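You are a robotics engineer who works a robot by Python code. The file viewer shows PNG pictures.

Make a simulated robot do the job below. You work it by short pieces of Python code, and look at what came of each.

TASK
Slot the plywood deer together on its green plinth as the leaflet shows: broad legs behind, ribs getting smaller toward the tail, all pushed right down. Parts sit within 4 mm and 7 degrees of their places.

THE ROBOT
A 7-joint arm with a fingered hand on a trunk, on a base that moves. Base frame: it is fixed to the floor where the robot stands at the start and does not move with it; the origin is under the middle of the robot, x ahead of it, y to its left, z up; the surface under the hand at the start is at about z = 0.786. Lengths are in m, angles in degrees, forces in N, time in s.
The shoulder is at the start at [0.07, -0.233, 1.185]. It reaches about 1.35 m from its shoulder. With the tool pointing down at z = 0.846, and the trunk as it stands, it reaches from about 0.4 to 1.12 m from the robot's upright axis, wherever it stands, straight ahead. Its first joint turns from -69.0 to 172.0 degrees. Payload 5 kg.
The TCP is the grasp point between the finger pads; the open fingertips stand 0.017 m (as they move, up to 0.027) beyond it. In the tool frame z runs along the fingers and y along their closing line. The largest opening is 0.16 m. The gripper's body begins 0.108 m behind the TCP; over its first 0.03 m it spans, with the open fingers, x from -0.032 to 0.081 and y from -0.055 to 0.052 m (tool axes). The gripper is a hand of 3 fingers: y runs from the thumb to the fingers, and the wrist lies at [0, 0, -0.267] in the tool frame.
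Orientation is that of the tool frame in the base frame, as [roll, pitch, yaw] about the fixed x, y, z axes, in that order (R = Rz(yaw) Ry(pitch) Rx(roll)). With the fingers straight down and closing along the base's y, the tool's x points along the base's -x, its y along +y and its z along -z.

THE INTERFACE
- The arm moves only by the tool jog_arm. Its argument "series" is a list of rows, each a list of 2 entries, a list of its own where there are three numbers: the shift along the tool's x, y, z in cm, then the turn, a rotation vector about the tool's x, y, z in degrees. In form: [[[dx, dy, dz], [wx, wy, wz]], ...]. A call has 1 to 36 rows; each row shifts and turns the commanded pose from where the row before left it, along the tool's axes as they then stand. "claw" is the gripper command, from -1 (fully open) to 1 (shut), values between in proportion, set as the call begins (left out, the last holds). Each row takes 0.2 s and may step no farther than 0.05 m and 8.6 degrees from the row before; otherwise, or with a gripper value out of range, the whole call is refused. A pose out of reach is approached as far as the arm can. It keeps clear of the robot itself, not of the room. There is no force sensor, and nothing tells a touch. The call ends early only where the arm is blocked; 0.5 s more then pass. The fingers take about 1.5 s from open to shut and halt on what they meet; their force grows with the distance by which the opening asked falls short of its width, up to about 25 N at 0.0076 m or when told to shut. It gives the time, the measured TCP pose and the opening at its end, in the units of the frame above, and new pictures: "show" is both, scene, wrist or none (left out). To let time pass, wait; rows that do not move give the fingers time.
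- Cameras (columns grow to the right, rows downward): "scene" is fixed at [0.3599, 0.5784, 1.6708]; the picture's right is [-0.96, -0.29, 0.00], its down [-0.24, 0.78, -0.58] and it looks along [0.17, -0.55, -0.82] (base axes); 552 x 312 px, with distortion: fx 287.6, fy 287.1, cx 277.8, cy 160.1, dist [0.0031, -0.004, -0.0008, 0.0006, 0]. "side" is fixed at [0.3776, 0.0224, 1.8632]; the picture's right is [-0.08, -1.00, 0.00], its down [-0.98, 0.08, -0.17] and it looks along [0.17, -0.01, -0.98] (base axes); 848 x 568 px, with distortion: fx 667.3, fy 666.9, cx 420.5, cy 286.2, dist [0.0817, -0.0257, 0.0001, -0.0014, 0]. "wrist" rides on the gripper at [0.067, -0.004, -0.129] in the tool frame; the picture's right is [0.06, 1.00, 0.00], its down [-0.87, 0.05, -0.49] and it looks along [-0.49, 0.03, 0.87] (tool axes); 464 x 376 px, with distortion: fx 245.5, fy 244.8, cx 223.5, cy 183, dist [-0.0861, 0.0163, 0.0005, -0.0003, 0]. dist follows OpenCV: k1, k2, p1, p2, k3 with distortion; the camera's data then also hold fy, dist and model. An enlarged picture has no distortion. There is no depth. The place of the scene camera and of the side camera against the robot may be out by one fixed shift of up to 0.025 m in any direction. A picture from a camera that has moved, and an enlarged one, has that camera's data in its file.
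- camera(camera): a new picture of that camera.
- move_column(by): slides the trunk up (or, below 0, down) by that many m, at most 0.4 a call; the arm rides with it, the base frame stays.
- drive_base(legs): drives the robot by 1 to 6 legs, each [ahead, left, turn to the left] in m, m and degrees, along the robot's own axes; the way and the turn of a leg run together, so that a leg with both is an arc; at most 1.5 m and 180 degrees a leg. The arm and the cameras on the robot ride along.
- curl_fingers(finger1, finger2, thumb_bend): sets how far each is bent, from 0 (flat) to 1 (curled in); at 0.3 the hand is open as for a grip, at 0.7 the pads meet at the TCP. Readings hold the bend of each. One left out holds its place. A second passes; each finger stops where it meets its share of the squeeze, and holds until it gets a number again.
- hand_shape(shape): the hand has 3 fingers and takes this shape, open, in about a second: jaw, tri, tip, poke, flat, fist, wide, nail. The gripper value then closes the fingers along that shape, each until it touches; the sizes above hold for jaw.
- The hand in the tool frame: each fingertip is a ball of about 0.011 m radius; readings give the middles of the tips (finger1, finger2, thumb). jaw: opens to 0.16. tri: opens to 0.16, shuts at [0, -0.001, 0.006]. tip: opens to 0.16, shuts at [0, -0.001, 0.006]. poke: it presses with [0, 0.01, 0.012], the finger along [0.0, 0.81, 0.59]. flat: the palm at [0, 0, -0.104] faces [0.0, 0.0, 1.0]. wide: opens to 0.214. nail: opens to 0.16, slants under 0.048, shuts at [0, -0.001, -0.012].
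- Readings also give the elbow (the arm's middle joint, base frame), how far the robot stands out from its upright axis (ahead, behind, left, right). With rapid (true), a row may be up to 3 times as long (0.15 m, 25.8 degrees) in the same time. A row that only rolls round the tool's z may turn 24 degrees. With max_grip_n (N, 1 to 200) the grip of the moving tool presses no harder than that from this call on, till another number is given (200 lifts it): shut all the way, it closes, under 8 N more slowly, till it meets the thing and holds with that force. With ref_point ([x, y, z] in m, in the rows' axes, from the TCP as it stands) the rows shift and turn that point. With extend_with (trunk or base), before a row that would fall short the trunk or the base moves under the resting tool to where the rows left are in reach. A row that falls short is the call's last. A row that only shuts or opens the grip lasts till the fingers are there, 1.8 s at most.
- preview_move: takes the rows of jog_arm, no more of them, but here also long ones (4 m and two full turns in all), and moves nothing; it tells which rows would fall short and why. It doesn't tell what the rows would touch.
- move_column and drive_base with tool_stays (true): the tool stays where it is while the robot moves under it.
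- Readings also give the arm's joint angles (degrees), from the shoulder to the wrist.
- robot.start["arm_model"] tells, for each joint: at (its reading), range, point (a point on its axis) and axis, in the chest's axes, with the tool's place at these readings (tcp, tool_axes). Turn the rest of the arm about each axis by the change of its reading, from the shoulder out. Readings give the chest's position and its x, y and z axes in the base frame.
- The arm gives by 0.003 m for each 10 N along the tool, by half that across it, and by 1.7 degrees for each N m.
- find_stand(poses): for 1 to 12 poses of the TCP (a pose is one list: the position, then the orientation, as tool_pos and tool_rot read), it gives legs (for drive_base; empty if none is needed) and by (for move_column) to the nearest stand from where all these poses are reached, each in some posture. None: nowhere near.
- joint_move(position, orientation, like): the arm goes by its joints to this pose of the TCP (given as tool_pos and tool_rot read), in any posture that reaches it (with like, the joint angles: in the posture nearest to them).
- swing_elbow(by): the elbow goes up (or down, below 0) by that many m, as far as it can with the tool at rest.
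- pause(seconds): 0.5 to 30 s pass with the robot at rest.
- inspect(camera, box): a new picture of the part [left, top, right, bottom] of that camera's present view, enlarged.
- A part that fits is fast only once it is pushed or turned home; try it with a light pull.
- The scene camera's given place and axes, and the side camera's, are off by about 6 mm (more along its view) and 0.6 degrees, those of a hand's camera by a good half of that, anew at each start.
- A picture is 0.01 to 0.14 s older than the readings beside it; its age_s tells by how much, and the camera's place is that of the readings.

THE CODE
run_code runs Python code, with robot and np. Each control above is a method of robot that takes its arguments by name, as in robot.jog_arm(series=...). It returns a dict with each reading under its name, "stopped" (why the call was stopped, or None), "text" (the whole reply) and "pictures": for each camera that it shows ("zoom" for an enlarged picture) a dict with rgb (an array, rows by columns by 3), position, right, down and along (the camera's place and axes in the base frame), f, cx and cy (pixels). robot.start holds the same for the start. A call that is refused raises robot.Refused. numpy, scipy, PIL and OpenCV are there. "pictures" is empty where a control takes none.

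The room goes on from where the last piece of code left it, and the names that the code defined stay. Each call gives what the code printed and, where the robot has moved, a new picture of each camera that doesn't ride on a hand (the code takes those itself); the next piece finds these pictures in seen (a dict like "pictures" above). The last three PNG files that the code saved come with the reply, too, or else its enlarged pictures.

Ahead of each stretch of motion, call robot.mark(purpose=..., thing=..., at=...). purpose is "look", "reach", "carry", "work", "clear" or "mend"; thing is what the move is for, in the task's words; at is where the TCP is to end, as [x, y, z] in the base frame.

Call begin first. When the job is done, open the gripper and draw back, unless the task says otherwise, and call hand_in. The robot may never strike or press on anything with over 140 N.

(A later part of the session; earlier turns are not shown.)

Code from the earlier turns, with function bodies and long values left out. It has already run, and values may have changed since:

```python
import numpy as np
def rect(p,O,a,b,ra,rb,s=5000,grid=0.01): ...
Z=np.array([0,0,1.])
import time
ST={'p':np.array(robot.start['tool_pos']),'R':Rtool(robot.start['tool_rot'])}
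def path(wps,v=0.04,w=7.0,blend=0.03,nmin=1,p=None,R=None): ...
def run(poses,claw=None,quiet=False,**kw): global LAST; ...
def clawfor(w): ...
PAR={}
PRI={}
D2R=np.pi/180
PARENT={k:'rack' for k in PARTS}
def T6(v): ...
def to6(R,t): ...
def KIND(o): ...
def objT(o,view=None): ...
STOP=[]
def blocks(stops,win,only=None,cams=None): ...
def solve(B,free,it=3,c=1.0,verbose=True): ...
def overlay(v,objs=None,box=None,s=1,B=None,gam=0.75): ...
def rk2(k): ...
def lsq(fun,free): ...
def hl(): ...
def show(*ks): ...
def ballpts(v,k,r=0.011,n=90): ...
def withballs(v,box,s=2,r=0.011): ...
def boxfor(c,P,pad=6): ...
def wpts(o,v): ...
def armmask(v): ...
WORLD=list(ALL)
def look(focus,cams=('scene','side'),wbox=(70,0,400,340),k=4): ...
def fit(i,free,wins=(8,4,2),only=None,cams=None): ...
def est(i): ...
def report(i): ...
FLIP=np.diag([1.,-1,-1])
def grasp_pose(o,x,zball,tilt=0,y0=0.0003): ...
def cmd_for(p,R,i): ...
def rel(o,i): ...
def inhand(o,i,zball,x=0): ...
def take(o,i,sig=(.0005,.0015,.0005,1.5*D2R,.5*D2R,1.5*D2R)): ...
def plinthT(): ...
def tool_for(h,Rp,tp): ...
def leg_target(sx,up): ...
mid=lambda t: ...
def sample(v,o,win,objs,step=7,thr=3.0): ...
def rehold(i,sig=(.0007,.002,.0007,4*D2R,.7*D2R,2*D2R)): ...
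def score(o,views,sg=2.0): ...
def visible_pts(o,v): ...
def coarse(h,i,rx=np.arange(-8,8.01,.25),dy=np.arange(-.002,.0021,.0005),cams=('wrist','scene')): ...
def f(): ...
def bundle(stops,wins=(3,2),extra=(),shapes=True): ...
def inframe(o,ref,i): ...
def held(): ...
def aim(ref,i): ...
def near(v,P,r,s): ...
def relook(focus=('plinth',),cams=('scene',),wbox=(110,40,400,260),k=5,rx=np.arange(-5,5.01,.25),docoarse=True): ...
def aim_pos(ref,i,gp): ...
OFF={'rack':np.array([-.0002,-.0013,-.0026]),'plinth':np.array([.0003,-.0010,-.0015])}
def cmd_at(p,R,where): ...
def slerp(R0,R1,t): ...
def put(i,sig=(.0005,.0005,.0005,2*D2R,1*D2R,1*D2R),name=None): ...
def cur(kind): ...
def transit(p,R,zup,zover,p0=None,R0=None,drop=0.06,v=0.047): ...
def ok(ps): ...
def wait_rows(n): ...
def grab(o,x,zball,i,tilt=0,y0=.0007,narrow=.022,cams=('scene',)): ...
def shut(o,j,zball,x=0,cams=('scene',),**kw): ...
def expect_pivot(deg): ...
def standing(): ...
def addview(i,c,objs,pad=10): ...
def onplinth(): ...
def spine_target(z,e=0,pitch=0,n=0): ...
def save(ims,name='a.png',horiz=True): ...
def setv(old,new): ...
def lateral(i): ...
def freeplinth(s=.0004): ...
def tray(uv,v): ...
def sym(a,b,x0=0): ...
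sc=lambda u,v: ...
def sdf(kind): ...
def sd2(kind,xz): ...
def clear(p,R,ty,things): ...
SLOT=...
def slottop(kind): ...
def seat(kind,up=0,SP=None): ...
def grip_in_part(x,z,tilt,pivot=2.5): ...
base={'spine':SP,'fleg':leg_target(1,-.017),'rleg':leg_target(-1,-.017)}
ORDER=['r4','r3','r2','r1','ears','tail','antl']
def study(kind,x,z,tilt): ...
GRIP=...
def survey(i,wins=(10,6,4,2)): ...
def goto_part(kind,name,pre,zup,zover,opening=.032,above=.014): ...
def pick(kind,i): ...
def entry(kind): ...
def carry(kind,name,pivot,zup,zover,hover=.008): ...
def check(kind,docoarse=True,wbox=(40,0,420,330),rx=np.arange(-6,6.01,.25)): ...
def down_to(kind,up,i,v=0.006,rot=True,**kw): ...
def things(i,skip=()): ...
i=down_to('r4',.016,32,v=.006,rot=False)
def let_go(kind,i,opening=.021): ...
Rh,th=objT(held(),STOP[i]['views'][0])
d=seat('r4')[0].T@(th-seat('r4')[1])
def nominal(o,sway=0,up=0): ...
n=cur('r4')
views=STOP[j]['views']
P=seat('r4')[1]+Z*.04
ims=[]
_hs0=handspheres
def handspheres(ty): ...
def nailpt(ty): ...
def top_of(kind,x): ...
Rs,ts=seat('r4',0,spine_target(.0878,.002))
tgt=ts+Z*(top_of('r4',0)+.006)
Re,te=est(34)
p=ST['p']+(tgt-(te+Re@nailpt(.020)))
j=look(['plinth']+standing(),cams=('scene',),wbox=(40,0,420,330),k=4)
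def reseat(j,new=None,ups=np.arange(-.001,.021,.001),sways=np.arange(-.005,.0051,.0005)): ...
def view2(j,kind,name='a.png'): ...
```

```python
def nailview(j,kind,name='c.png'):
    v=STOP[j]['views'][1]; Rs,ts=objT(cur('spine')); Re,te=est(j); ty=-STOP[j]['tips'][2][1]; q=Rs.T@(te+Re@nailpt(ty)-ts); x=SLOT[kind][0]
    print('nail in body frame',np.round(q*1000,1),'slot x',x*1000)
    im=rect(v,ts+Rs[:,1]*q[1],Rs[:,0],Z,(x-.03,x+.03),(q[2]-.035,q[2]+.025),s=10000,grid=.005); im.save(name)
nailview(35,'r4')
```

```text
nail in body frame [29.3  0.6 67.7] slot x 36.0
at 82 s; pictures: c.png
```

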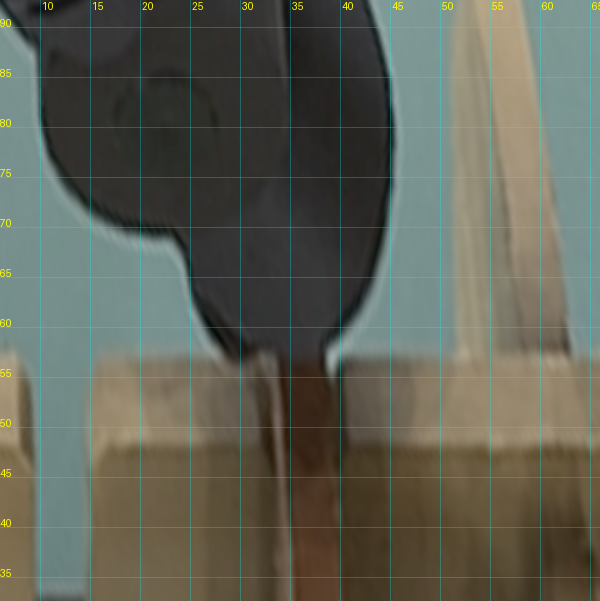

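```python
def press(kind,j,over=.003,xlat=0,dy=-.0004):
    Re,te=est(j); ty=-STOP[j]['tips'][2][1]; Rs,ts=seat(kind); nail=te+Re@nailpt(ty)
    tgt=ts+Rs@np.array([xlat,-dy,0])+Z*(top_of(kind,xlat)-over); p=ST['p']+(tgt-nail); print('move mm',(p-ST['p'])*1000)
    run(path([(np.r_[p[:2],ST['p'][2]-.0005],None),(p,None)],v=.005,blend=.002))
    k=look(['plinth']+standing(),cams=('scene',),wbox=(40,0,420,330),k=4); reseat(k,cur(kind),ups=np.arange(-.001,.0061,.0005)); view2(k,kind); nailview(k,kind); return k
k=press('r4',35)
```

```text
move mm [-3.9883 -5.0674 -9.6049]
t 83.7 rows 5 pos [0.6583, 0.2885, 0.9765] err mm [2.4 0.7 4.6] rot err [ 0.46 -0.49  0.08] grip 0.0219 stopped None
  q [-26.8, 131.5, -7.7, 118.1, -41.1, 15.6, -69.3] elbow [0.4527, 0.0779, 1.6464] tips [[0.015, 0.0197, 0.0062], [-0.0151, 0.0204, 0.0061], [0.0001, -0.0206, 0.0043]]
cam in tool [ 0.0651 -0.0047 -0.1291] [-29.446    0.1721  86.4775] (1428, 1648, 3) 965.4
sway mm -1.0
n 676 median px 0.38 in 1px 0.82
n 1178 median px 0.25 in 1px 0.93
height mm 0.0 [644, 647, 648, 644, 634, 622, 607, 592, 577, 564, 551, 539, 525, 511, 497]
n 1266 median px 0.25 in 1px 0.95
stop 36 est [0.6576 0.2888 0.977 ] | cmd-est [-1.72 -1.02 -5.11] [-0.37  0.41 -0.14] | read-est [ 0.66 -0.29 -0.53] [ 0.09 -0.08 -0.06] | cam-est [-0.66  0.89 -1.14] [ 0.02  0.   -0.07]
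   fleg@p11 [ 61.93   0.08 -17.13] [  0.28  -0.01 -90.06]
   rleg@p19 [-62.09   0.63 -17.1 ] [  0.29   0.2  -90.1 ]
   r4@p33 [-35.92   1.    88.05] [  1.39   0.67 -89.9 ]
   spine@p26 [-0.84  0.38 87.85] [  -0.02   -0.09 -180.14]
r4@p33 off its target: mm [-0.54  0.91  0.54] deg [1.48 0.65 0.23]
nail in body frame [36.9 -0.2 61.3] slot x 36.0
at 84 s; pictures: scene, side, a.png, c.png
```

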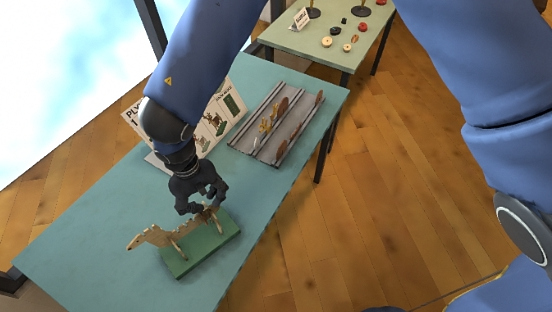

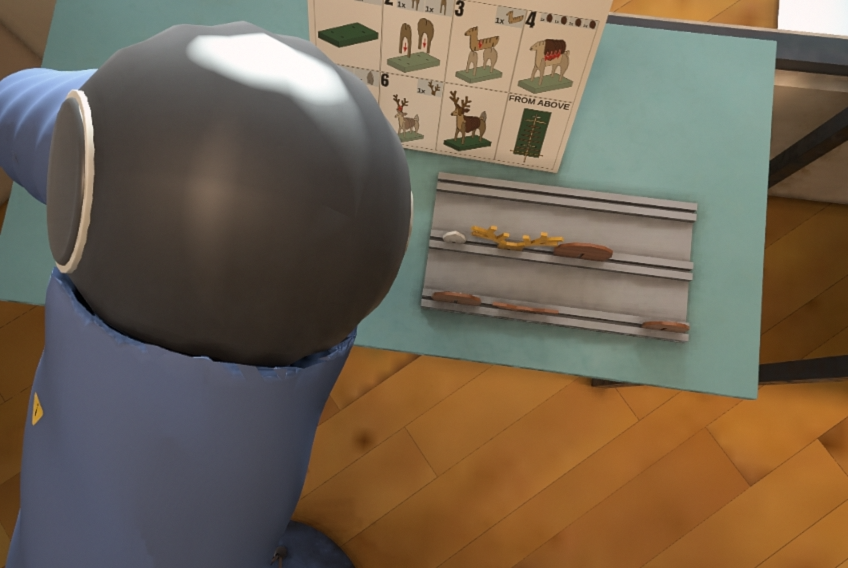

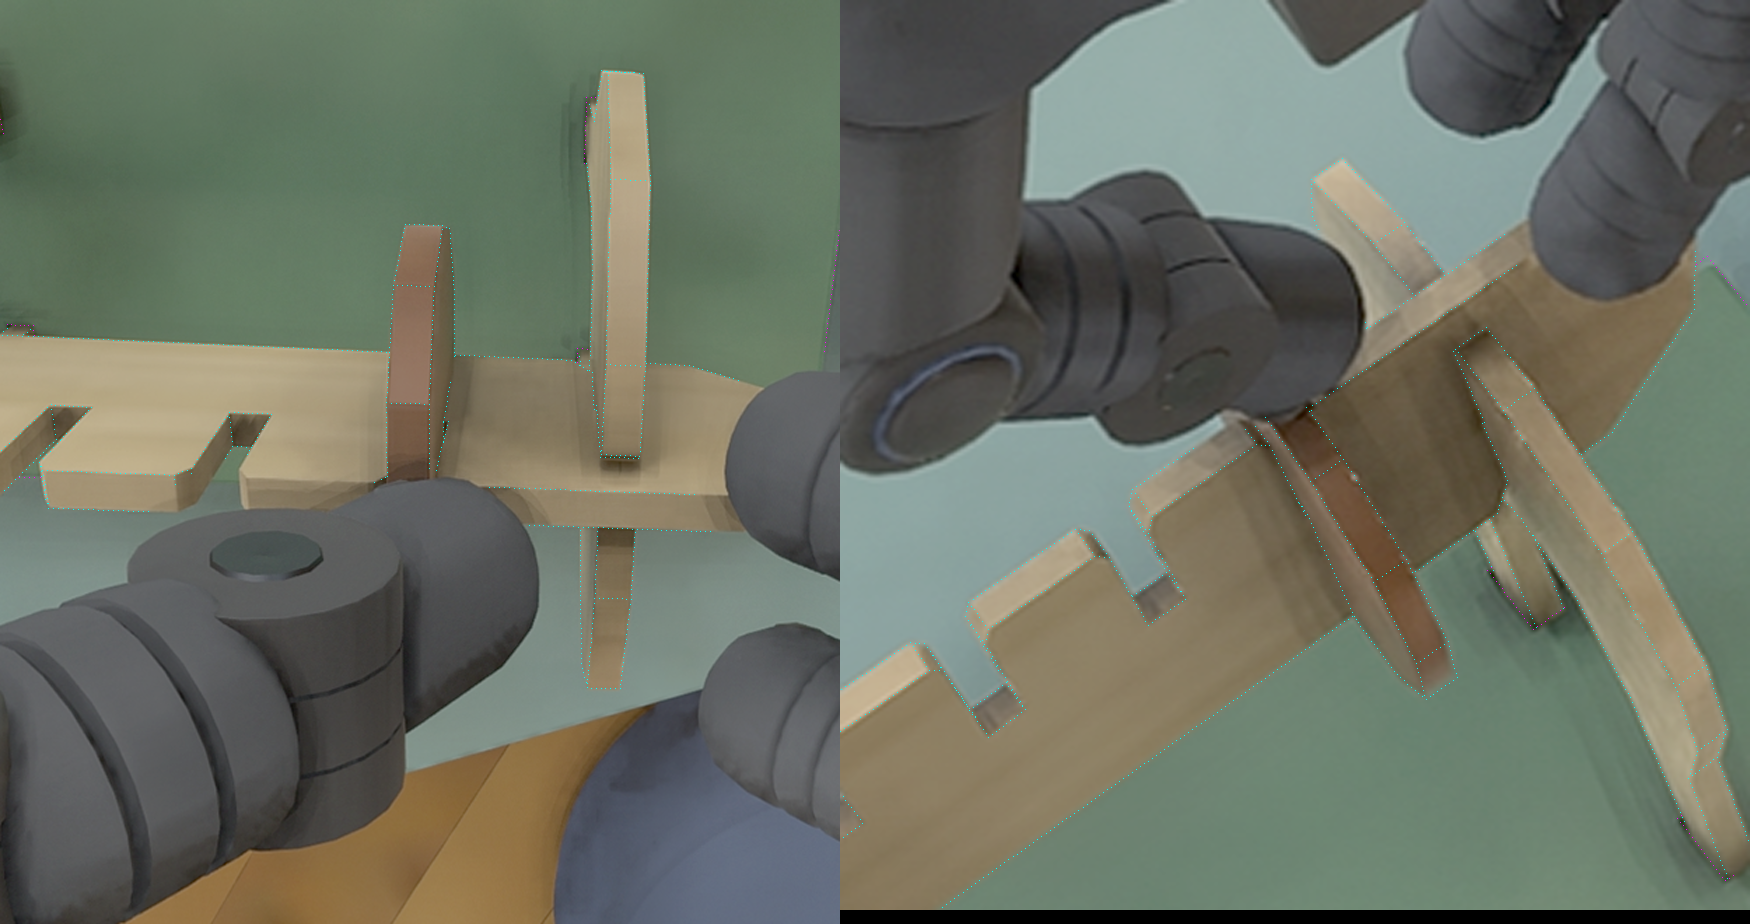

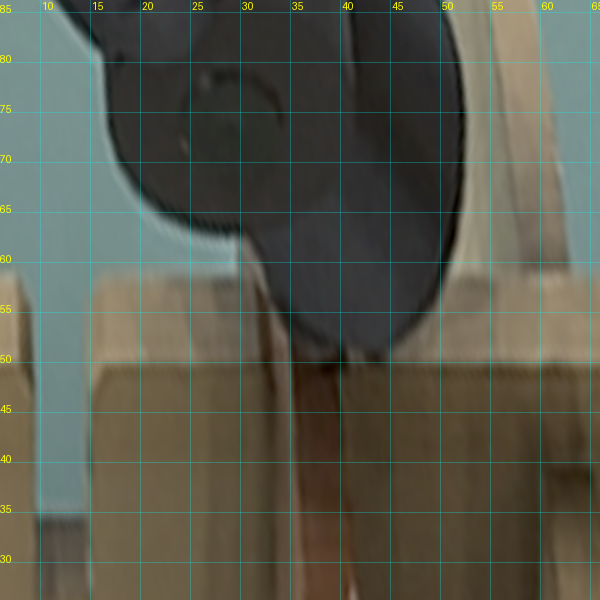

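```python
SP=spine_target(.0878)
def rackclear(kind,x,z,tilt,gone):
    R,t=objT(kind); Rg,tg=grip_in_part(x,z,tilt,0); p=t+R@tg; Rt=R@Rg; out=[]
    for ty in(.0105,.026):
        S,N=handspheres(ty); C=(tg+S[:,:3]@Rg.T); on=np.abs(C[:,1])<.015+S[:,3]*.5
        out.append((round(float((C[on,2]-S[on,3]).min()-.010)*1000,1),'rail',''))
        out+=clear(p,Rt,ty,{k:objT(k) for k in ORDER if k not in gone and k!=kind})[:1]
    return min(out)
def study(kind,x,z,tilt,topen=.0165,quiet=False):
    things=dict(base); things.update({k:seat(k,0,SP) for k in ORDER[:ORDER.index(kind)]})
    Rg,tg=grip_in_part(x,z,tilt); tips=np.array([(.015,0,.006),(-.015,0,.006),(0,0,.0038)])@Rg.T+tg; ins=-sd2(kind,tips[:,[0,2]])*1000
    if quiet and ins.min()<quiet: return None
    last=None
    for up in np.arange(.034,-.0001,-.001):
        Rp,tp=seat(kind,up,SP); c=min(clear(tp+Rp@tg,Rp@Rg,ty,things)[0] for ty in(.0105,topen))
        if c[0]<1: break
        last=up
    if last is None: return None
    eng=(SLOT[kind][2]-SLOT[kind][1]-last)*1000
    return (round(eng,1),kind,np.round([x*1000,z*1000,tilt],1).tolist(),'inside',np.round(ins,1).tolist(),'short',round(last*1000,1),c,'rack',rackclear(kind,x,z,tilt,ORDER[:ORDER.index(kind)]))
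def search(kind,xs,zs,ts,m=4.5,topen=.0165,top=6):
    out=[r for x in xs for z in zs for t in ts for r in[study(kind,x/1000,z/1000,t,topen,m)] if r and r[-1][0]>0]
    out.sort(key=lambda r:(-r[0],abs(r[2][2]),-min(r[4])))
    for r in out[:top]: print(*r)
t0=time.time()
search('r3',[0,4,8],[60,62,63],[0,-10,-20],5,.020)
search('r2',[6,9,12],[68,70,72],[-15,-20,-25],5,.020)
search('r1',[12,15,18],[77,79,81],[-22,-26,-30],5,.020)
search('ears',[27,28,29,30],[30,31,32,33],[13,16,19],4,.018)
search('tail',[-1,-2,-3,-4,-5],[34,36,38,40],[25,35,45,55],4.3,.018)
search('antl',[0,2],[33,34,35],[0,5],4,.0135)
print(time.time()-t0)
```

```text
7.2 r3 [0.0, 63.0, 0.0] inside [5.1, 5.2, 7.8] short 17.0 (0.6, 'r4', 'f2nail') rack (36.6, 'rail', '')
6.2 r3 [0.0, 62.0, 0.0] inside [5.8, 5.8, 8.7] short 18.0 (0.6, 'r4', 'f2nail') rack (35.6, 'rail', '')
4.2 r3 [0.0, 60.0, 0.0] inside [7.1, 7.1, 10.7] short 20.0 (0.6, 'r4', 'f2nail') rack (33.6, 'rail', '')
3.2 r3 [4.0, 60.0, -10.0] inside [6.1, 7.5, 9.6] short 21.0 (0.5, 'r4', 'f1nail') rack (30.4, 'rail', '')
2.2 r3 [0.0, 60.0, -10.0] inside [9.1, 5.4, 10.7] short 22.0 (0.5, 'r4', 'f1nail') rack (30.4, 'rail', '')
2.2 r3 [8.0, 60.0, -20.0] inside [5.4, 6.1, 8.6] short 22.0 (0.6, 'r4', 'f1nail') rack (27.8, 'rail', '')
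2.3 r2 [9.0, 70.0, -15.0] inside [5.9, 8.0, 8.9] short 22.0 (0.4, 'r3', 'f1nail') rack (24.3, 'antl', 'thJ2')
1.3 r2 [12.0, 68.0, -15.0] inside [5.1, 10.7, 10.1] short 23.0 (0.8, 'r3', 'f1nail') rack (24.3, 'antl', 'thJ2')
1.3 r2 [9.0, 70.0, -20.0] inside [7.1, 6.8, 8.9] short 23.0 (0.4, 'r3', 'f1nail') rack (24.3, 'antl', 'thJ2')
0.3 r2 [9.0, 68.0, -15.0] inside [7.2, 9.9, 10.8] short 24.0 (0.4, 'r3', 'f1nail') rack (24.3, 'antl', 'thJ2')
0.3 r2 [12.0, 68.0, -20.0] inside [6.2, 9.5, 10.1] short 24.0 (0.4, 'r3', 'f1nail') rack (24.4, 'antl', 'thJ2')
0.3 r2 [12.0, 70.0, -25.0] inside [6.1, 6.5, 8.2] short 24.0 (0.9, 'r3', 'f1nail') rack (24.3, 'antl', 'thL1')
3.3 r1 [15.0, 81.0, -26.0] inside [5.9, 6.1, 7.1] short 21.0 (0.5, 'r2', 'f1nail') rack (35.8, 'antl', 'f2nail')
2.3 r1 [15.0, 79.0, -22.0] inside [6.1, 9.1, 9.0] short 22.0 (0.4, 'r2', 'f1nail') rack (35.9, 'antl', 'f2nail')
2.3 r1 [18.0, 77.0, -22.0] inside [5.4, 10.3, 9.7] short 22.0 (0.7, 'r2', 'f1nail') rack (38.8, 'antl', 'f2nail')
2.3 r1 [18.0, 79.0, -26.0] inside [5.0, 7.3, 8.2] short 22.0 (0.8, 'r2', 'f1nail') rack (38.5, 'antl', 'f2nail')
1.3 r1 [15.0, 79.0, -26.0] inside [7.1, 8.1, 9.1] short 23.0 (0.5, 'r2', 'f1nail') rack (35.6, 'antl', 'f2nail')
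1.3 r1 [18.0, 79.0, -30.0] inside [6.0, 6.3, 8.2] short 23.0 (0.8, 'r2', 'f1nail') rack (38.4, 'antl', 'f2nail')
16.1 ears [29.0, 32.0, 16.0] inside [4.2, 5.2, 5.9] short -0.0 (1.5, 'spine', 'f2L0') rack (0.8, 'rail', '')
12.1 ears [28.0, 32.0, 16.0] inside [4.9, 4.9, 5.5] short 4.0 (0.8, 'spine', 'f2L0') rack (0.8, 'rail', '')
12.1 ears [28.0, 32.0, 19.0] inside [4.2, 5.7, 5.5] short 4.0 (0.9, 'spine', 'f2L0') rack (0.1, 'rail', '')
11.1 ears [28.0, 32.0, 13.0] inside [4.5, 4.1, 5.5] short 5.0 (0.9, 'spine', 'f2L0tip') rack (1.6, 'rail', '')
9.1 ears [27.0, 32.0, 13.0] inside [5.3, 4.1, 5.0] short 7.0 (0.6, 'spine', 'f2L0tip') rack (1.6, 'rail', '')
8.1 ears [27.0, 31.0, 13.0] inside [4.7, 5.1, 5.9] short 8.0 (0.6, 'spine', 'f2L0tip') rack (0.6, 'rail', '')
1.1 tail [-4.0, 40.0, 45.0] inside [4.4, 4.8, 10.2] short 15.0 (0.6, 'spine', 'f2nail') rack (4.2, 'rail', '')
-0.9 tail [-4.0, 38.0, 45.0] inside [5.6, 4.9, 10.7] short 17.0 (0.6, 'spine', 'f2nail') rack (2.2, 'rail', '')
-1.9 tail [-3.0, 38.0, 45.0] inside [4.8, 5.9, 11.7] short 18.0 (0.6, 'spine', 'f2nail') rack (2.2, 'rail', '')
-1.9 tail [-5.0, 40.0, 55.0] inside [5.7, 6.1, 9.1] short 18.0 (0.2, 'spine', 'f2nail') rack (4.0, 'rail', '')
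-2.9 tail [-4.0, 36.0, 45.0] inside [6.4, 4.7, 11.3] short 19.0 (0.6, 'spine', 'f2nail') rack (0.2, 'rail', '')
-2.9 tail [-4.0, 40.0, 55.0] inside [4.9, 7.1, 10.1] short 19.0 (0.8, 'spine', 'f2nail') rack (4.0, 'rail', '')
-0.9 antl [0.0, 34.0, 0.0] inside [5.3, 5.1, 4.5] short 19.0 (0.7, 'ears', 'f1nail') rack (7.6, 'rail', '')
-1.9 antl [0.0, 33.0, 0.0] inside [5.3, 5.1, 5.5] short 20.0 (0.7, 'ears', 'f1nail') rack (6.6, 'rail', '')
-1.9 antl [0.0, 34.0, 5.0] inside [5.3, 5.3, 4.5] short 20.0 (0.7, 'ears', 'f2nail') rack (6.0, 'rail', '')
-2.9 antl [0.0, 33.0, 5.0] inside [5.3, 5.3, 5.5] short 21.0 (0.7, 'ears', 'f2nail') rack (5.0, 'rail', '')
17.54276990890503
at 84 s; pictures: none, as the robot has not moved
```

```python
t0=time.time()
search('r3',[0],[62,63,64],[0],4.3,.015,3)
search('r2',[5,7,9,11],[70,71.5,73],[-13,-16,-19,-22],4.3,.015,5)
search('r1',[13,15,17],[80,81.5,83],[-20,-23,-26],4.3,.015,5)
search('tail',[-1,-2,-3,-4,-5,-6],[38,40,42,44],[45,55,65,75],4.3,.015,5)
search('tail',[0],[29,30,31],[0],3.3,.015,3)
search('tail',[-1,1,2,3],[32,34,36,38],[15,25,35],3.3,.015,3)
search('antl',[0],[34,35,36],[0],3,.0125,3)
print(time.time()-t0)
```

```text
11.2 r3 [0.0, 64.0, 0.0] inside [4.5, 4.5, 6.8] short 13.0 (0.9, 'spine', 'thnail') rack (37.6, 'rail', '')
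10.2 r3 [0.0, 63.0, 0.0] inside [5.1, 5.2, 7.8] short 14.0 (0.9, 'spine', 'thnail') rack (36.6, 'rail', '')
9.2 r3 [0.0, 62.0, 0.0] inside [5.8, 5.8, 8.7] short 15.0 (0.9, 'spine', 'thnail') rack (35.6, 'rail', '')
7.3 r2 [9.0, 71.5, -16.0] inside [5.1, 6.3, 7.4] short 17.0 (0.7, 'r3', 'f1nail') rack (24.4, 'antl', 'thJ2')
7.3 r2 [11.0, 70.0, -16.0] inside [4.6, 8.2, 8.4] short 17.0 (0.5, 'r3', 'f1nail') rack (24.3, 'antl', 'thJ2')
7.3 r2 [9.0, 71.5, -19.0] inside [5.8, 5.6, 7.4] short 17.0 (0.2, 'r3', 'f1nail') rack (24.3, 'antl', 'thJ2')
7.3 r2 [11.0, 71.5, -19.0] inside [4.4, 6.1, 6.9] short 17.0 (0.9, 'r3', 'f1nail') rack (24.3, 'antl', 'thJ2')
7.3 r2 [11.0, 71.5, -22.0] inside [5.1, 5.4, 6.9] short 17.0 (0.3, 'r3', 'f1nail') rack (24.4, 'antl', 'thJ2')
10.3 r1 [13.0, 83.0, -20.0] inside [4.4, 5.6, 5.7] short 14.0 (0.2, 'r2', 'f1nail') rack (34.2, 'antl', 'f2L0tip')
9.3 r1 [13.0, 83.0, -23.0] inside [5.1, 4.9, 5.7] short 15.0 (0.6, 'r2', 'f1nail') rack (34.2, 'antl', 'f2L0tip')
8.3 r1 [13.0, 81.5, -20.0] inside [5.4, 7.0, 7.1] short 16.0 (0.7, 'r2', 'f1nail') rack (34.3, 'antl', 'f2nail')
8.3 r1 [15.0, 80.0, -20.0] inside [5.1, 8.7, 8.1] short 16.0 (0.4, 'r2', 'f1nail') rack (36.1, 'antl', 'f2nail')
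8.3 r1 [13.0, 81.5, -23.0] inside [6.2, 6.3, 7.1] short 16.0 (0.2, 'r2', 'f1nail') rack (34.1, 'antl', 'f2nail')
3.1 tail [-5.0, 44.0, 75.0] inside [5.2, 10.4, 8.0] short 13.0 (0.8, 'spine', 'f2L0tip') rack (7.8, 'rail', '')
3.1 tail [-4.0, 44.0, 75.0] inside [4.7, 11.3, 9.0] short 13.0 (0.4, 'spine', 'f2L0tip') rack (7.8, 'rail', '')
3.1 tail [-6.0, 44.0, 75.0] inside [4.4, 9.4, 7.0] short 13.0 (0.8, 'spine', 'f2nail') rack (7.8, 'rail', '')
2.1 tail [-6.0, 44.0, 65.0] inside [5.0, 6.8, 7.0] short 14.0 (0.2, 'spine', 'f2nail') rack (8.5, 'rail', '')
1.1 tail [-4.0, 40.0, 45.0] inside [4.4, 4.8, 10.2] short 15.0 (0.6, 'spine', 'f2nail') rack (4.2, 'rail', '')
-0.9 tail [0.0, 31.0, 0.0] inside [3.3, 3.4, 16.9] short 17.0 (-0.0, 'spine', 'thnail') rack (4.6, 'rail', '')
-1.9 tail [0.0, 30.0, 0.0] inside [3.6, 3.6, 15.9] short 18.0 (-0.0, 'spine', 'thnail') rack (3.6, 'rail', '')
-2.9 tail [0.0, 29.0, 0.0] inside [3.9, 3.9, 14.9] short 19.0 (-0.0, 'spine', 'thnail') rack (2.6, 'rail', '')
2.1 antl [0.0, 35.0, 0.0] inside [5.3, 5.1, 3.5] short 16.0 (0.4, 'ears', 'f1nail') rack (8.6, 'rail', '')
1.1 antl [0.0, 34.0, 0.0] inside [5.3, 5.1, 4.5] short 17.0 (0.4, 'ears', 'f1nail') rack (7.6, 'rail', '')
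20.58167791366577
at 84 s; pictures: none, as the robot has not moved
```

```python
GRIP.update(r3=(0,.063,0),r2=(.010,.071,-19),r1=(.014,.0815,-23),ears=(.029,.032,16),tail=(0,.037,0),antl=(0,.037,0))
OFF['rack']=np.array([.0007,.0003,-.0008]); OFF['plinth']=np.array([-.0003,-.0002,-.0024])
def goto_part(kind,name,zup,zover,opening=None,above=.014):
    x,z,tilt=GRIP[kind]; g,Rg=grasp_pose(kind,x,z+.0003,tilt,y0=.0003); p,R=cmd_at(g+Z*above,Rg,'rack')
    ps=transit(p,R,zup,zover)
    print(np.round(np.array([a for a,_ in ps]),3).T); assert ok(ps)
    robot.mark(purpose='reach',thing=name,at=[float(a) for a in g])
    run(ps,claw=None if opening is None else clawfor(opening))
    i=look([kind],cams=('scene',)); fit(i,['adj%d'%i],only=['rack']+[o for o in WORLD if PARENT[o]=='rack']); report(i); inhand(kind,i,z,x); return i
def pick(kind,i):
    x,z,tilt=GRIP[kind]; j=grab(kind,x,z+.0003,i,tilt,y0=.0003)
    t,M=rel(kind,j); gp=t+M@FLIP@np.array([x,0,z]); assert abs(gp[1]-.0003)<.0013,gp
    return shut(kind,j,z,x)
def seats(i):
    for o in standing():
        if KIND(o) in SLOT: inframe(o,seat(KIND(o)),i)
i=goto_part('r3','second smallest rib',1.04,0.99)
a,b=survey(i); seats(i); v=STOP[i]['views']; save([withballs(v[0],(300,200,900,1100),s=.8),overlay(a,s=.7),overlay(b,s=1)])
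```

```text
[[ 0.656  0.653  0.641  0.629  0.617  0.605  0.593  0.581  0.569  0.557  0.545  0.533  0.521  0.509  0.497  0.486  0.477  0.476  0.476  0.476]
 [ 0.288  0.275  0.233  0.188  0.144  0.1    0.056  0.012 -0.033 -0.077 -0.121 -0.165 -0.209 -0.254 -0.298 -0.342 -0.373 -0.376 -0.376 -0.376]
 [ 0.99   1.022  1.033  1.033  1.029  1.026  1.023  1.019  1.016  1.013  1.009  1.006  1.003  0.999  0.996  0.991  0.962  0.916  0.885  0.87 ]]
t 88.5 rows 20 pos [0.4772, -0.3751, 0.8692] err mm [ 0.8  0.7 -0.9] rot err [0.3  0.05 0.3 ] grip 0.0212 stopped None
  q [29.9, 120.7, -99.7, 88.2, -24.3, 27.7, -60.2] elbow [0.2289, -0.1807, 1.5522] tips [[0.015, 0.0197, 0.0062], [-0.0151, 0.0204, 0.0061], [-0.0014, -0.0234, 0.0055]]
cam in tool [ 0.0671 -0.0046 -0.1304] [-29.3688  -0.0273  86.5465] (1463, 1431, 3) 969.3
n 936 median px 0.25 in 1px 0.92
stop 37 est [ 0.4773 -0.3755  0.8703] | cmd-est [-0.9  -0.4  -0.15] [-0.31 -0.05 -0.33] | read-est [-0.05  0.35 -1.08] [-0.01  0.   -0.03] | cam-est [ 0.6  -0.2  -0.46] [-0.07 -0.09 -0.11]
r3 grip point in tool mm [ 1.11  1.66 19.35] foot [ 1.43  1.54 82.35] rot [0.11 0.29 0.33]
n 1675 median px 0.21 in 1px 0.93
plinth [691.16 339.75 807.24] [-0.   -0.   57.69] +- [0.04 0.04 0.05] [0.01 0.01 0.03]
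   fleg@p11 [ 62.5    0.29 -17.1 ] [  0.1    0.07 -90.04]
   rleg@p19 [-61.63   0.54 -17.2 ] [  0.05   0.1  -90.06]
   r4@p33 [-35.53   0.68  88.44] [  0.17   0.55 -90.15]
   spine@p26 [ 0.14  0.31 87.82] [  -0.03   -0.09 -180.09]
r4@p33 off its target: mm [-0.31  0.33  0.98] deg [ 0.25  0.52 -0.07]
at 89 s; pictures: scene, side, a.png
```

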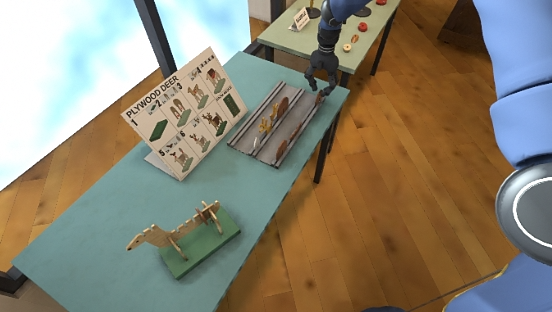

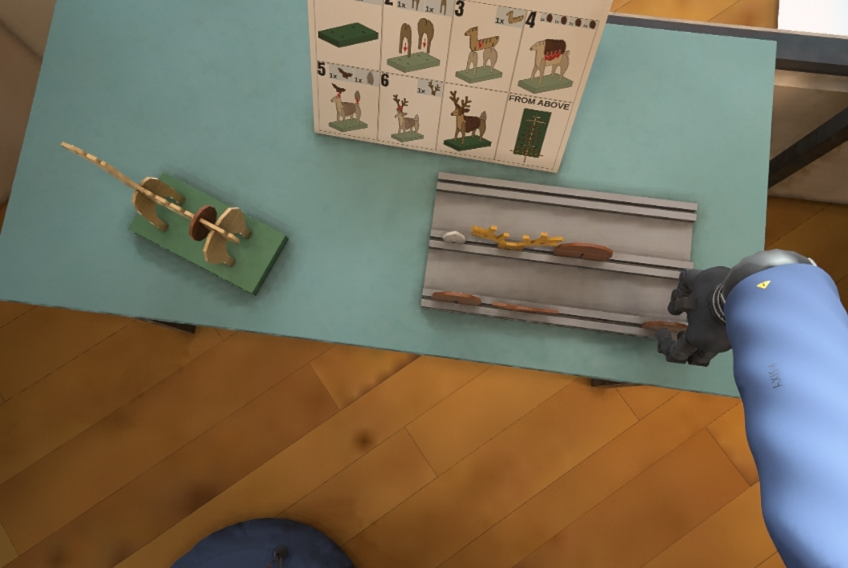

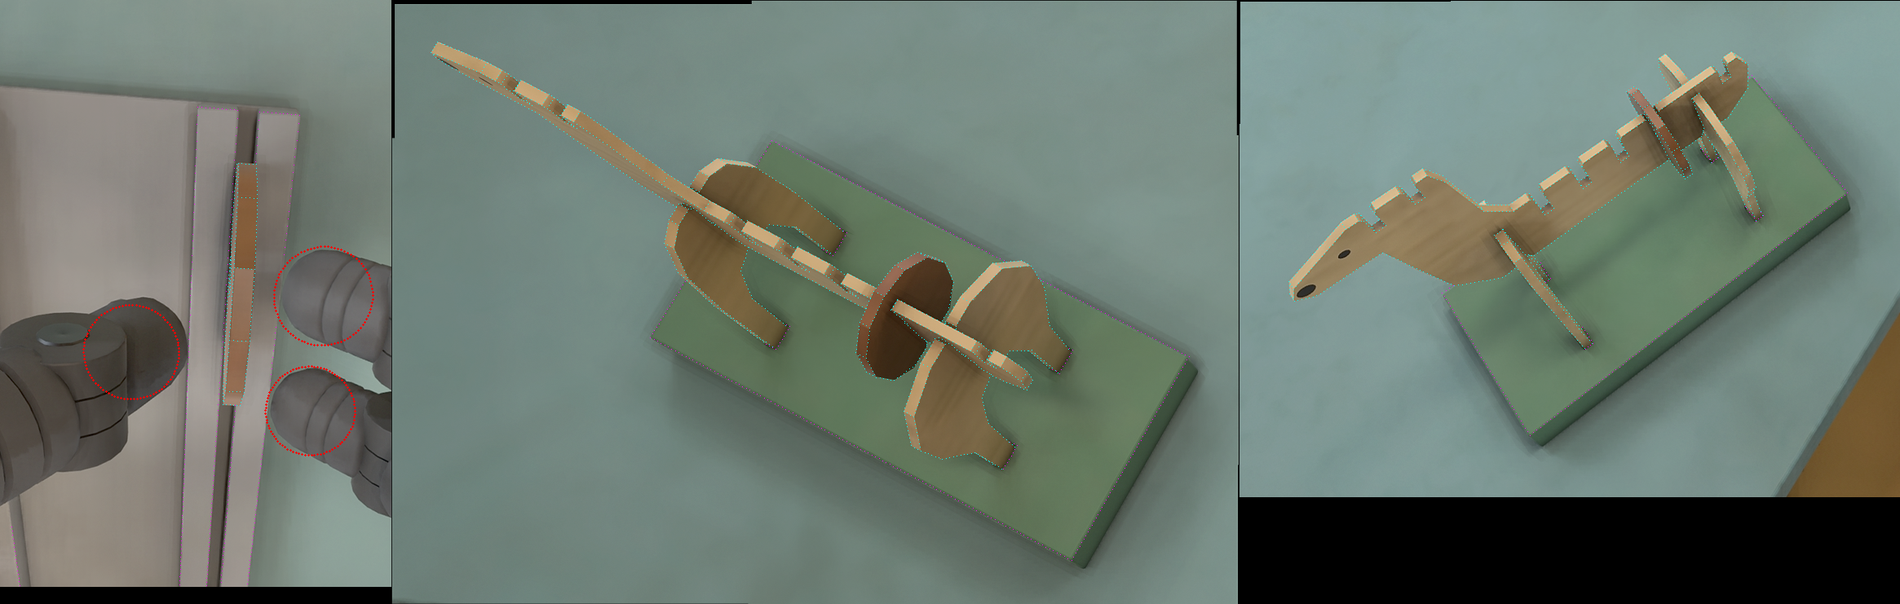

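```python
k,h=pick('r3',37)
i=carry('r3','second smallest rib to the next slot',2.0,0.98,1.05,hover=.006)
```

```text
t 89.4 rows 2 pos [0.4743, -0.376, 0.857] err mm [-0.5  0.5  0.2] rot err [ 0.17 -0.02  0.13] grip 0.0222 stopped None
cam in tool [ 0.0653 -0.0042 -0.1295] [-29.3053  -0.0323  86.5759] (1408, 1255, 3) 970.1
n 780 median px 0.23 in 1px 0.87
stop 38 est [ 0.4751 -0.3753  0.8571] | cmd-est [-0.33 -1.26 -0.33] [-0.23  0.01 -0.13] | read-est [-0.79 -0.72 -0.12] [-0.06 -0.01  0.  ] | cam-est [-0.18  0.42 -0.45] [-0.18 -0.1  -0.1 ]
r3 grip point in tool mm [ 0.71 -0.43  5.88] foot [ 0.64 -0.36 69.18] rot [-0.07 -0.07 -0.2 ]
t 90.7 rows 1 pos [0.4744, -0.3768, 0.8564] err mm [-0.4 -0.3 -0.4] rot err [ 0.17 -0.02  0.13] grip 0.0017 stopped None
  q [30.5, 119.9, -100.9, 88.2, -23.6, 26.6, -59.5] elbow [0.2288, -0.1832, 1.5412] tips [[0.0156, 0.0108, 0.0058], [-0.0148, 0.0111, 0.0057], [0.0002, -0.0117, 0.0045]]
cam in tool [ 0.0657 -0.0043 -0.1291] [-29.3865   0.0574  86.3701] (1408, 1255, 3) 970.1
coarse turn 1.25 shift 1.0
n 654 median px 0.19 in 1px 0.93
stop 39 est [ 0.4747 -0.3765  0.8568] | cmd-est [ 0.07 -0.02 -0.  ] [-0.24  0.03 -0.18] | read-est [-0.29 -0.28 -0.39] [-0.06  0.02 -0.05] | cam-est [-0.09  0.7  -1.03] [-0.09  0.01  0.05]
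r3@39 grip point in tool mm [-0.17  0.57  5.48] foot [-0.24 -1.03 68.46] rot [ 1.45 -0.06 -0.1 ]
[[ 0.475  0.475  0.476  0.486  0.499  0.511  0.524  0.537  0.55   0.563  0.575  0.588  0.601  0.614  0.626  0.639  0.652  0.665  0.678  0.685  0.685]
 [-0.377 -0.377 -0.373 -0.339 -0.296 -0.253 -0.21  -0.167 -0.124 -0.081 -0.038  0.004  0.047  0.09   0.133  0.177  0.22   0.263  0.306  0.33   0.33 ]
 [ 0.875  0.911  0.956  0.981  0.99   0.995  1.001  1.006  1.011  1.017  1.022  1.027  1.033  1.038  1.043  1.046  1.049  1.051  1.052  1.039  1.024]]
t 96.0 rows 21 pos [0.6855, 0.3314, 1.026] err mm [0.5 0.9 1.7] rot err [ 0.22 -0.1  -0.2 ] grip 0.0015 stopped None
  q [-27.8, 133.9, -0.8, 114.1, -46.0, 22.2, -68.8] elbow [0.4552, 0.1011, 1.6627] tips [[0.0156, 0.0108, 0.0058], [-0.0148, 0.0111, 0.0057], [0.0003, -0.0103, 0.0035]]
cam in tool [ 0.0676 -0.0035 -0.1292] [-29.3949  -0.0495  86.3583] (1428, 1648, 3) 965.4
n 665 median px 0.28 in 1px 0.86
coarse turn 0.5 shift 0.5
n 1364 median px 0.25 in 1px 0.92
stop 40 est [0.686  0.3304 1.0263] | cmd-est [-0.95  0.06 -2.  ] [-0.38  0.15  0.01] | read-est [-0.47  0.97 -0.33] [-0.16  0.05 -0.18] | cam-est [-0.09  0.05 -0.8 ] [-0.06 -0.01 -0.07]
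r3@40 grip point in tool mm [0.17 0.82 4.97] foot [-0.36 -3.29 67.84] rot [ 3.74 -0.48 -0.06]
r3@40 off its target: mm [ 0.48  0.68 68.74] deg [ 0.68  0.49 -0.07]
entry at 62.6
at 96 s; pictures: scene, side, a.png
```

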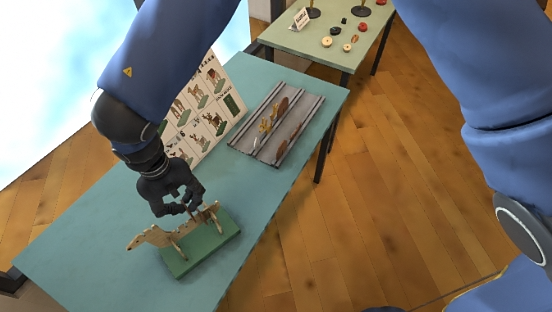

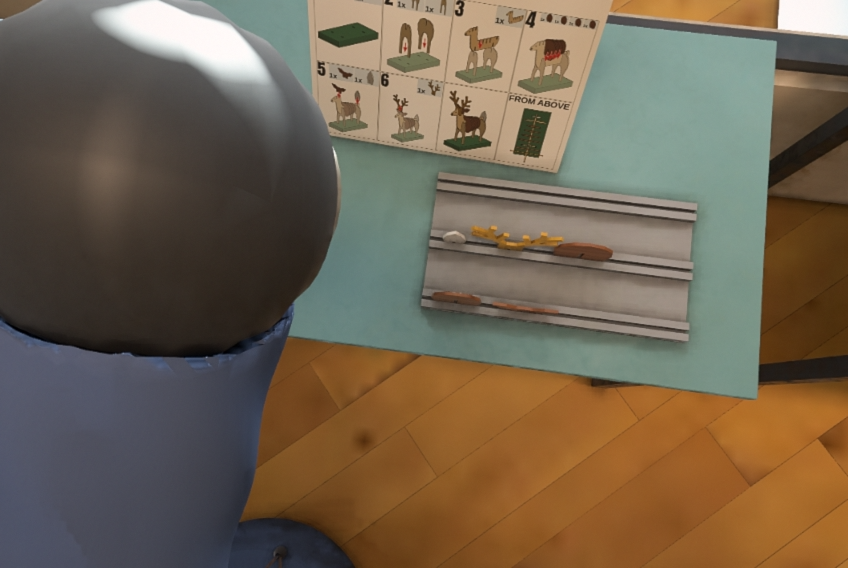

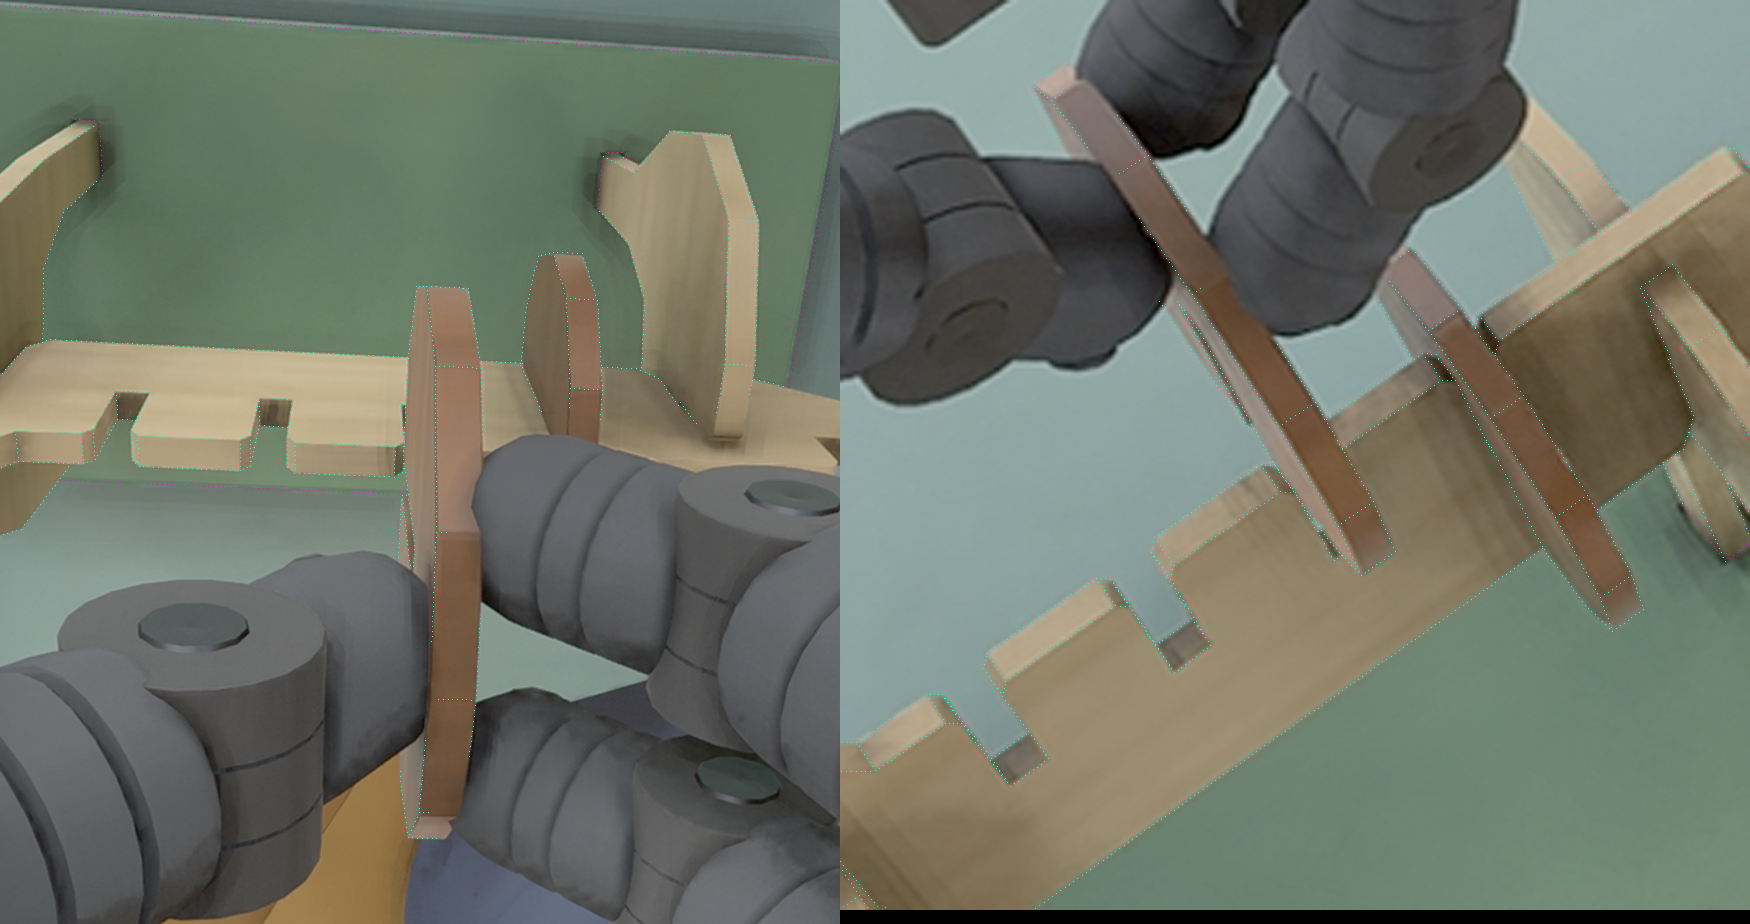

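```python
def offs(kind,i):
    Rh,th=objT(held(),STOP[i]['views'][0]); Rs,ts=seat(kind); return Rs.T@(th+Rh@[0,0,slottop(kind)]-ts)-[0,0,slottop(kind)]
def down_to(kind,up,i,v=0.006,rot=True,**kw):
    f=(lambda u:aim(seat(kind,u),i)) if rot else (lambda u:aim_pos(seat(kind,u),i,np.array([0,0,slottop(kind)])))
    now=offs(kind,i)[2]; first=f(now-min(.002,(now-up)*.3))
    run([first]+path([f(up)],v=v,p=first[0],R=first[1])); i=check(kind,rx=np.arange(-3,3.01,.25),**kw); print('bridge off mm',offs(kind,i)*1000)
    Re,te=est(i); print(clear(te,Re,.0105,things(i))[:3]); return i
i=down_to('r3',.027,40,v=.010)
```

```text
t 97.9 rows 7 pos [0.6825, 0.3323, 0.9856] err mm [-1.6  1.2  3. ] rot err [ 0.37 -0.21 -0.17] grip 0.0015 stopped None
  q [-32.4, 133.3, 0.3, 114.0, -44.5, 18.8, -67.8] elbow [0.4756, 0.1118, 1.6413] tips [[0.0156, 0.0108, 0.0058], [-0.0148, 0.0111, 0.0057], [0.0003, -0.0103, 0.0035]]
cam in tool [ 0.0678 -0.004  -0.1285] [-29.4061  -0.0848  86.494 ] (1428, 1648, 3) 965.4
n 565 median px 0.45 in 1px 0.86
coarse turn 0.0 shift 0.0
n 1203 median px 0.45 in 1px 0.81
stop 41 est [0.6847 0.331  0.9858] | cmd-est [-0.53  0.13 -3.19] [-0.65  0.04 -0.08] | read-est [-2.17  1.3  -0.17] [-0.27 -0.16 -0.25] | cam-est [-1.29  0.84 -1.41] [-0.14 -0.24 -0.28]
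r3@41 grip point in tool mm [0.31 0.8  4.79] foot [-0.12 -3.28 67.65] rot [ 3.71 -0.39 -0.05]
r3@41 off its target: mm [-0.35 -0.09 28.37] deg [0.13 0.14 0.09]
entry at 62.6
bridge off mm [-0.2656 -0.1762 28.3695]
[(14.6, 'r4', 'f1nail'), (15.1, 'spine', 'thL1'), (38.5, 'rleg', 'f2L1')]
at 98 s; pictures: scene, side, a.png
```

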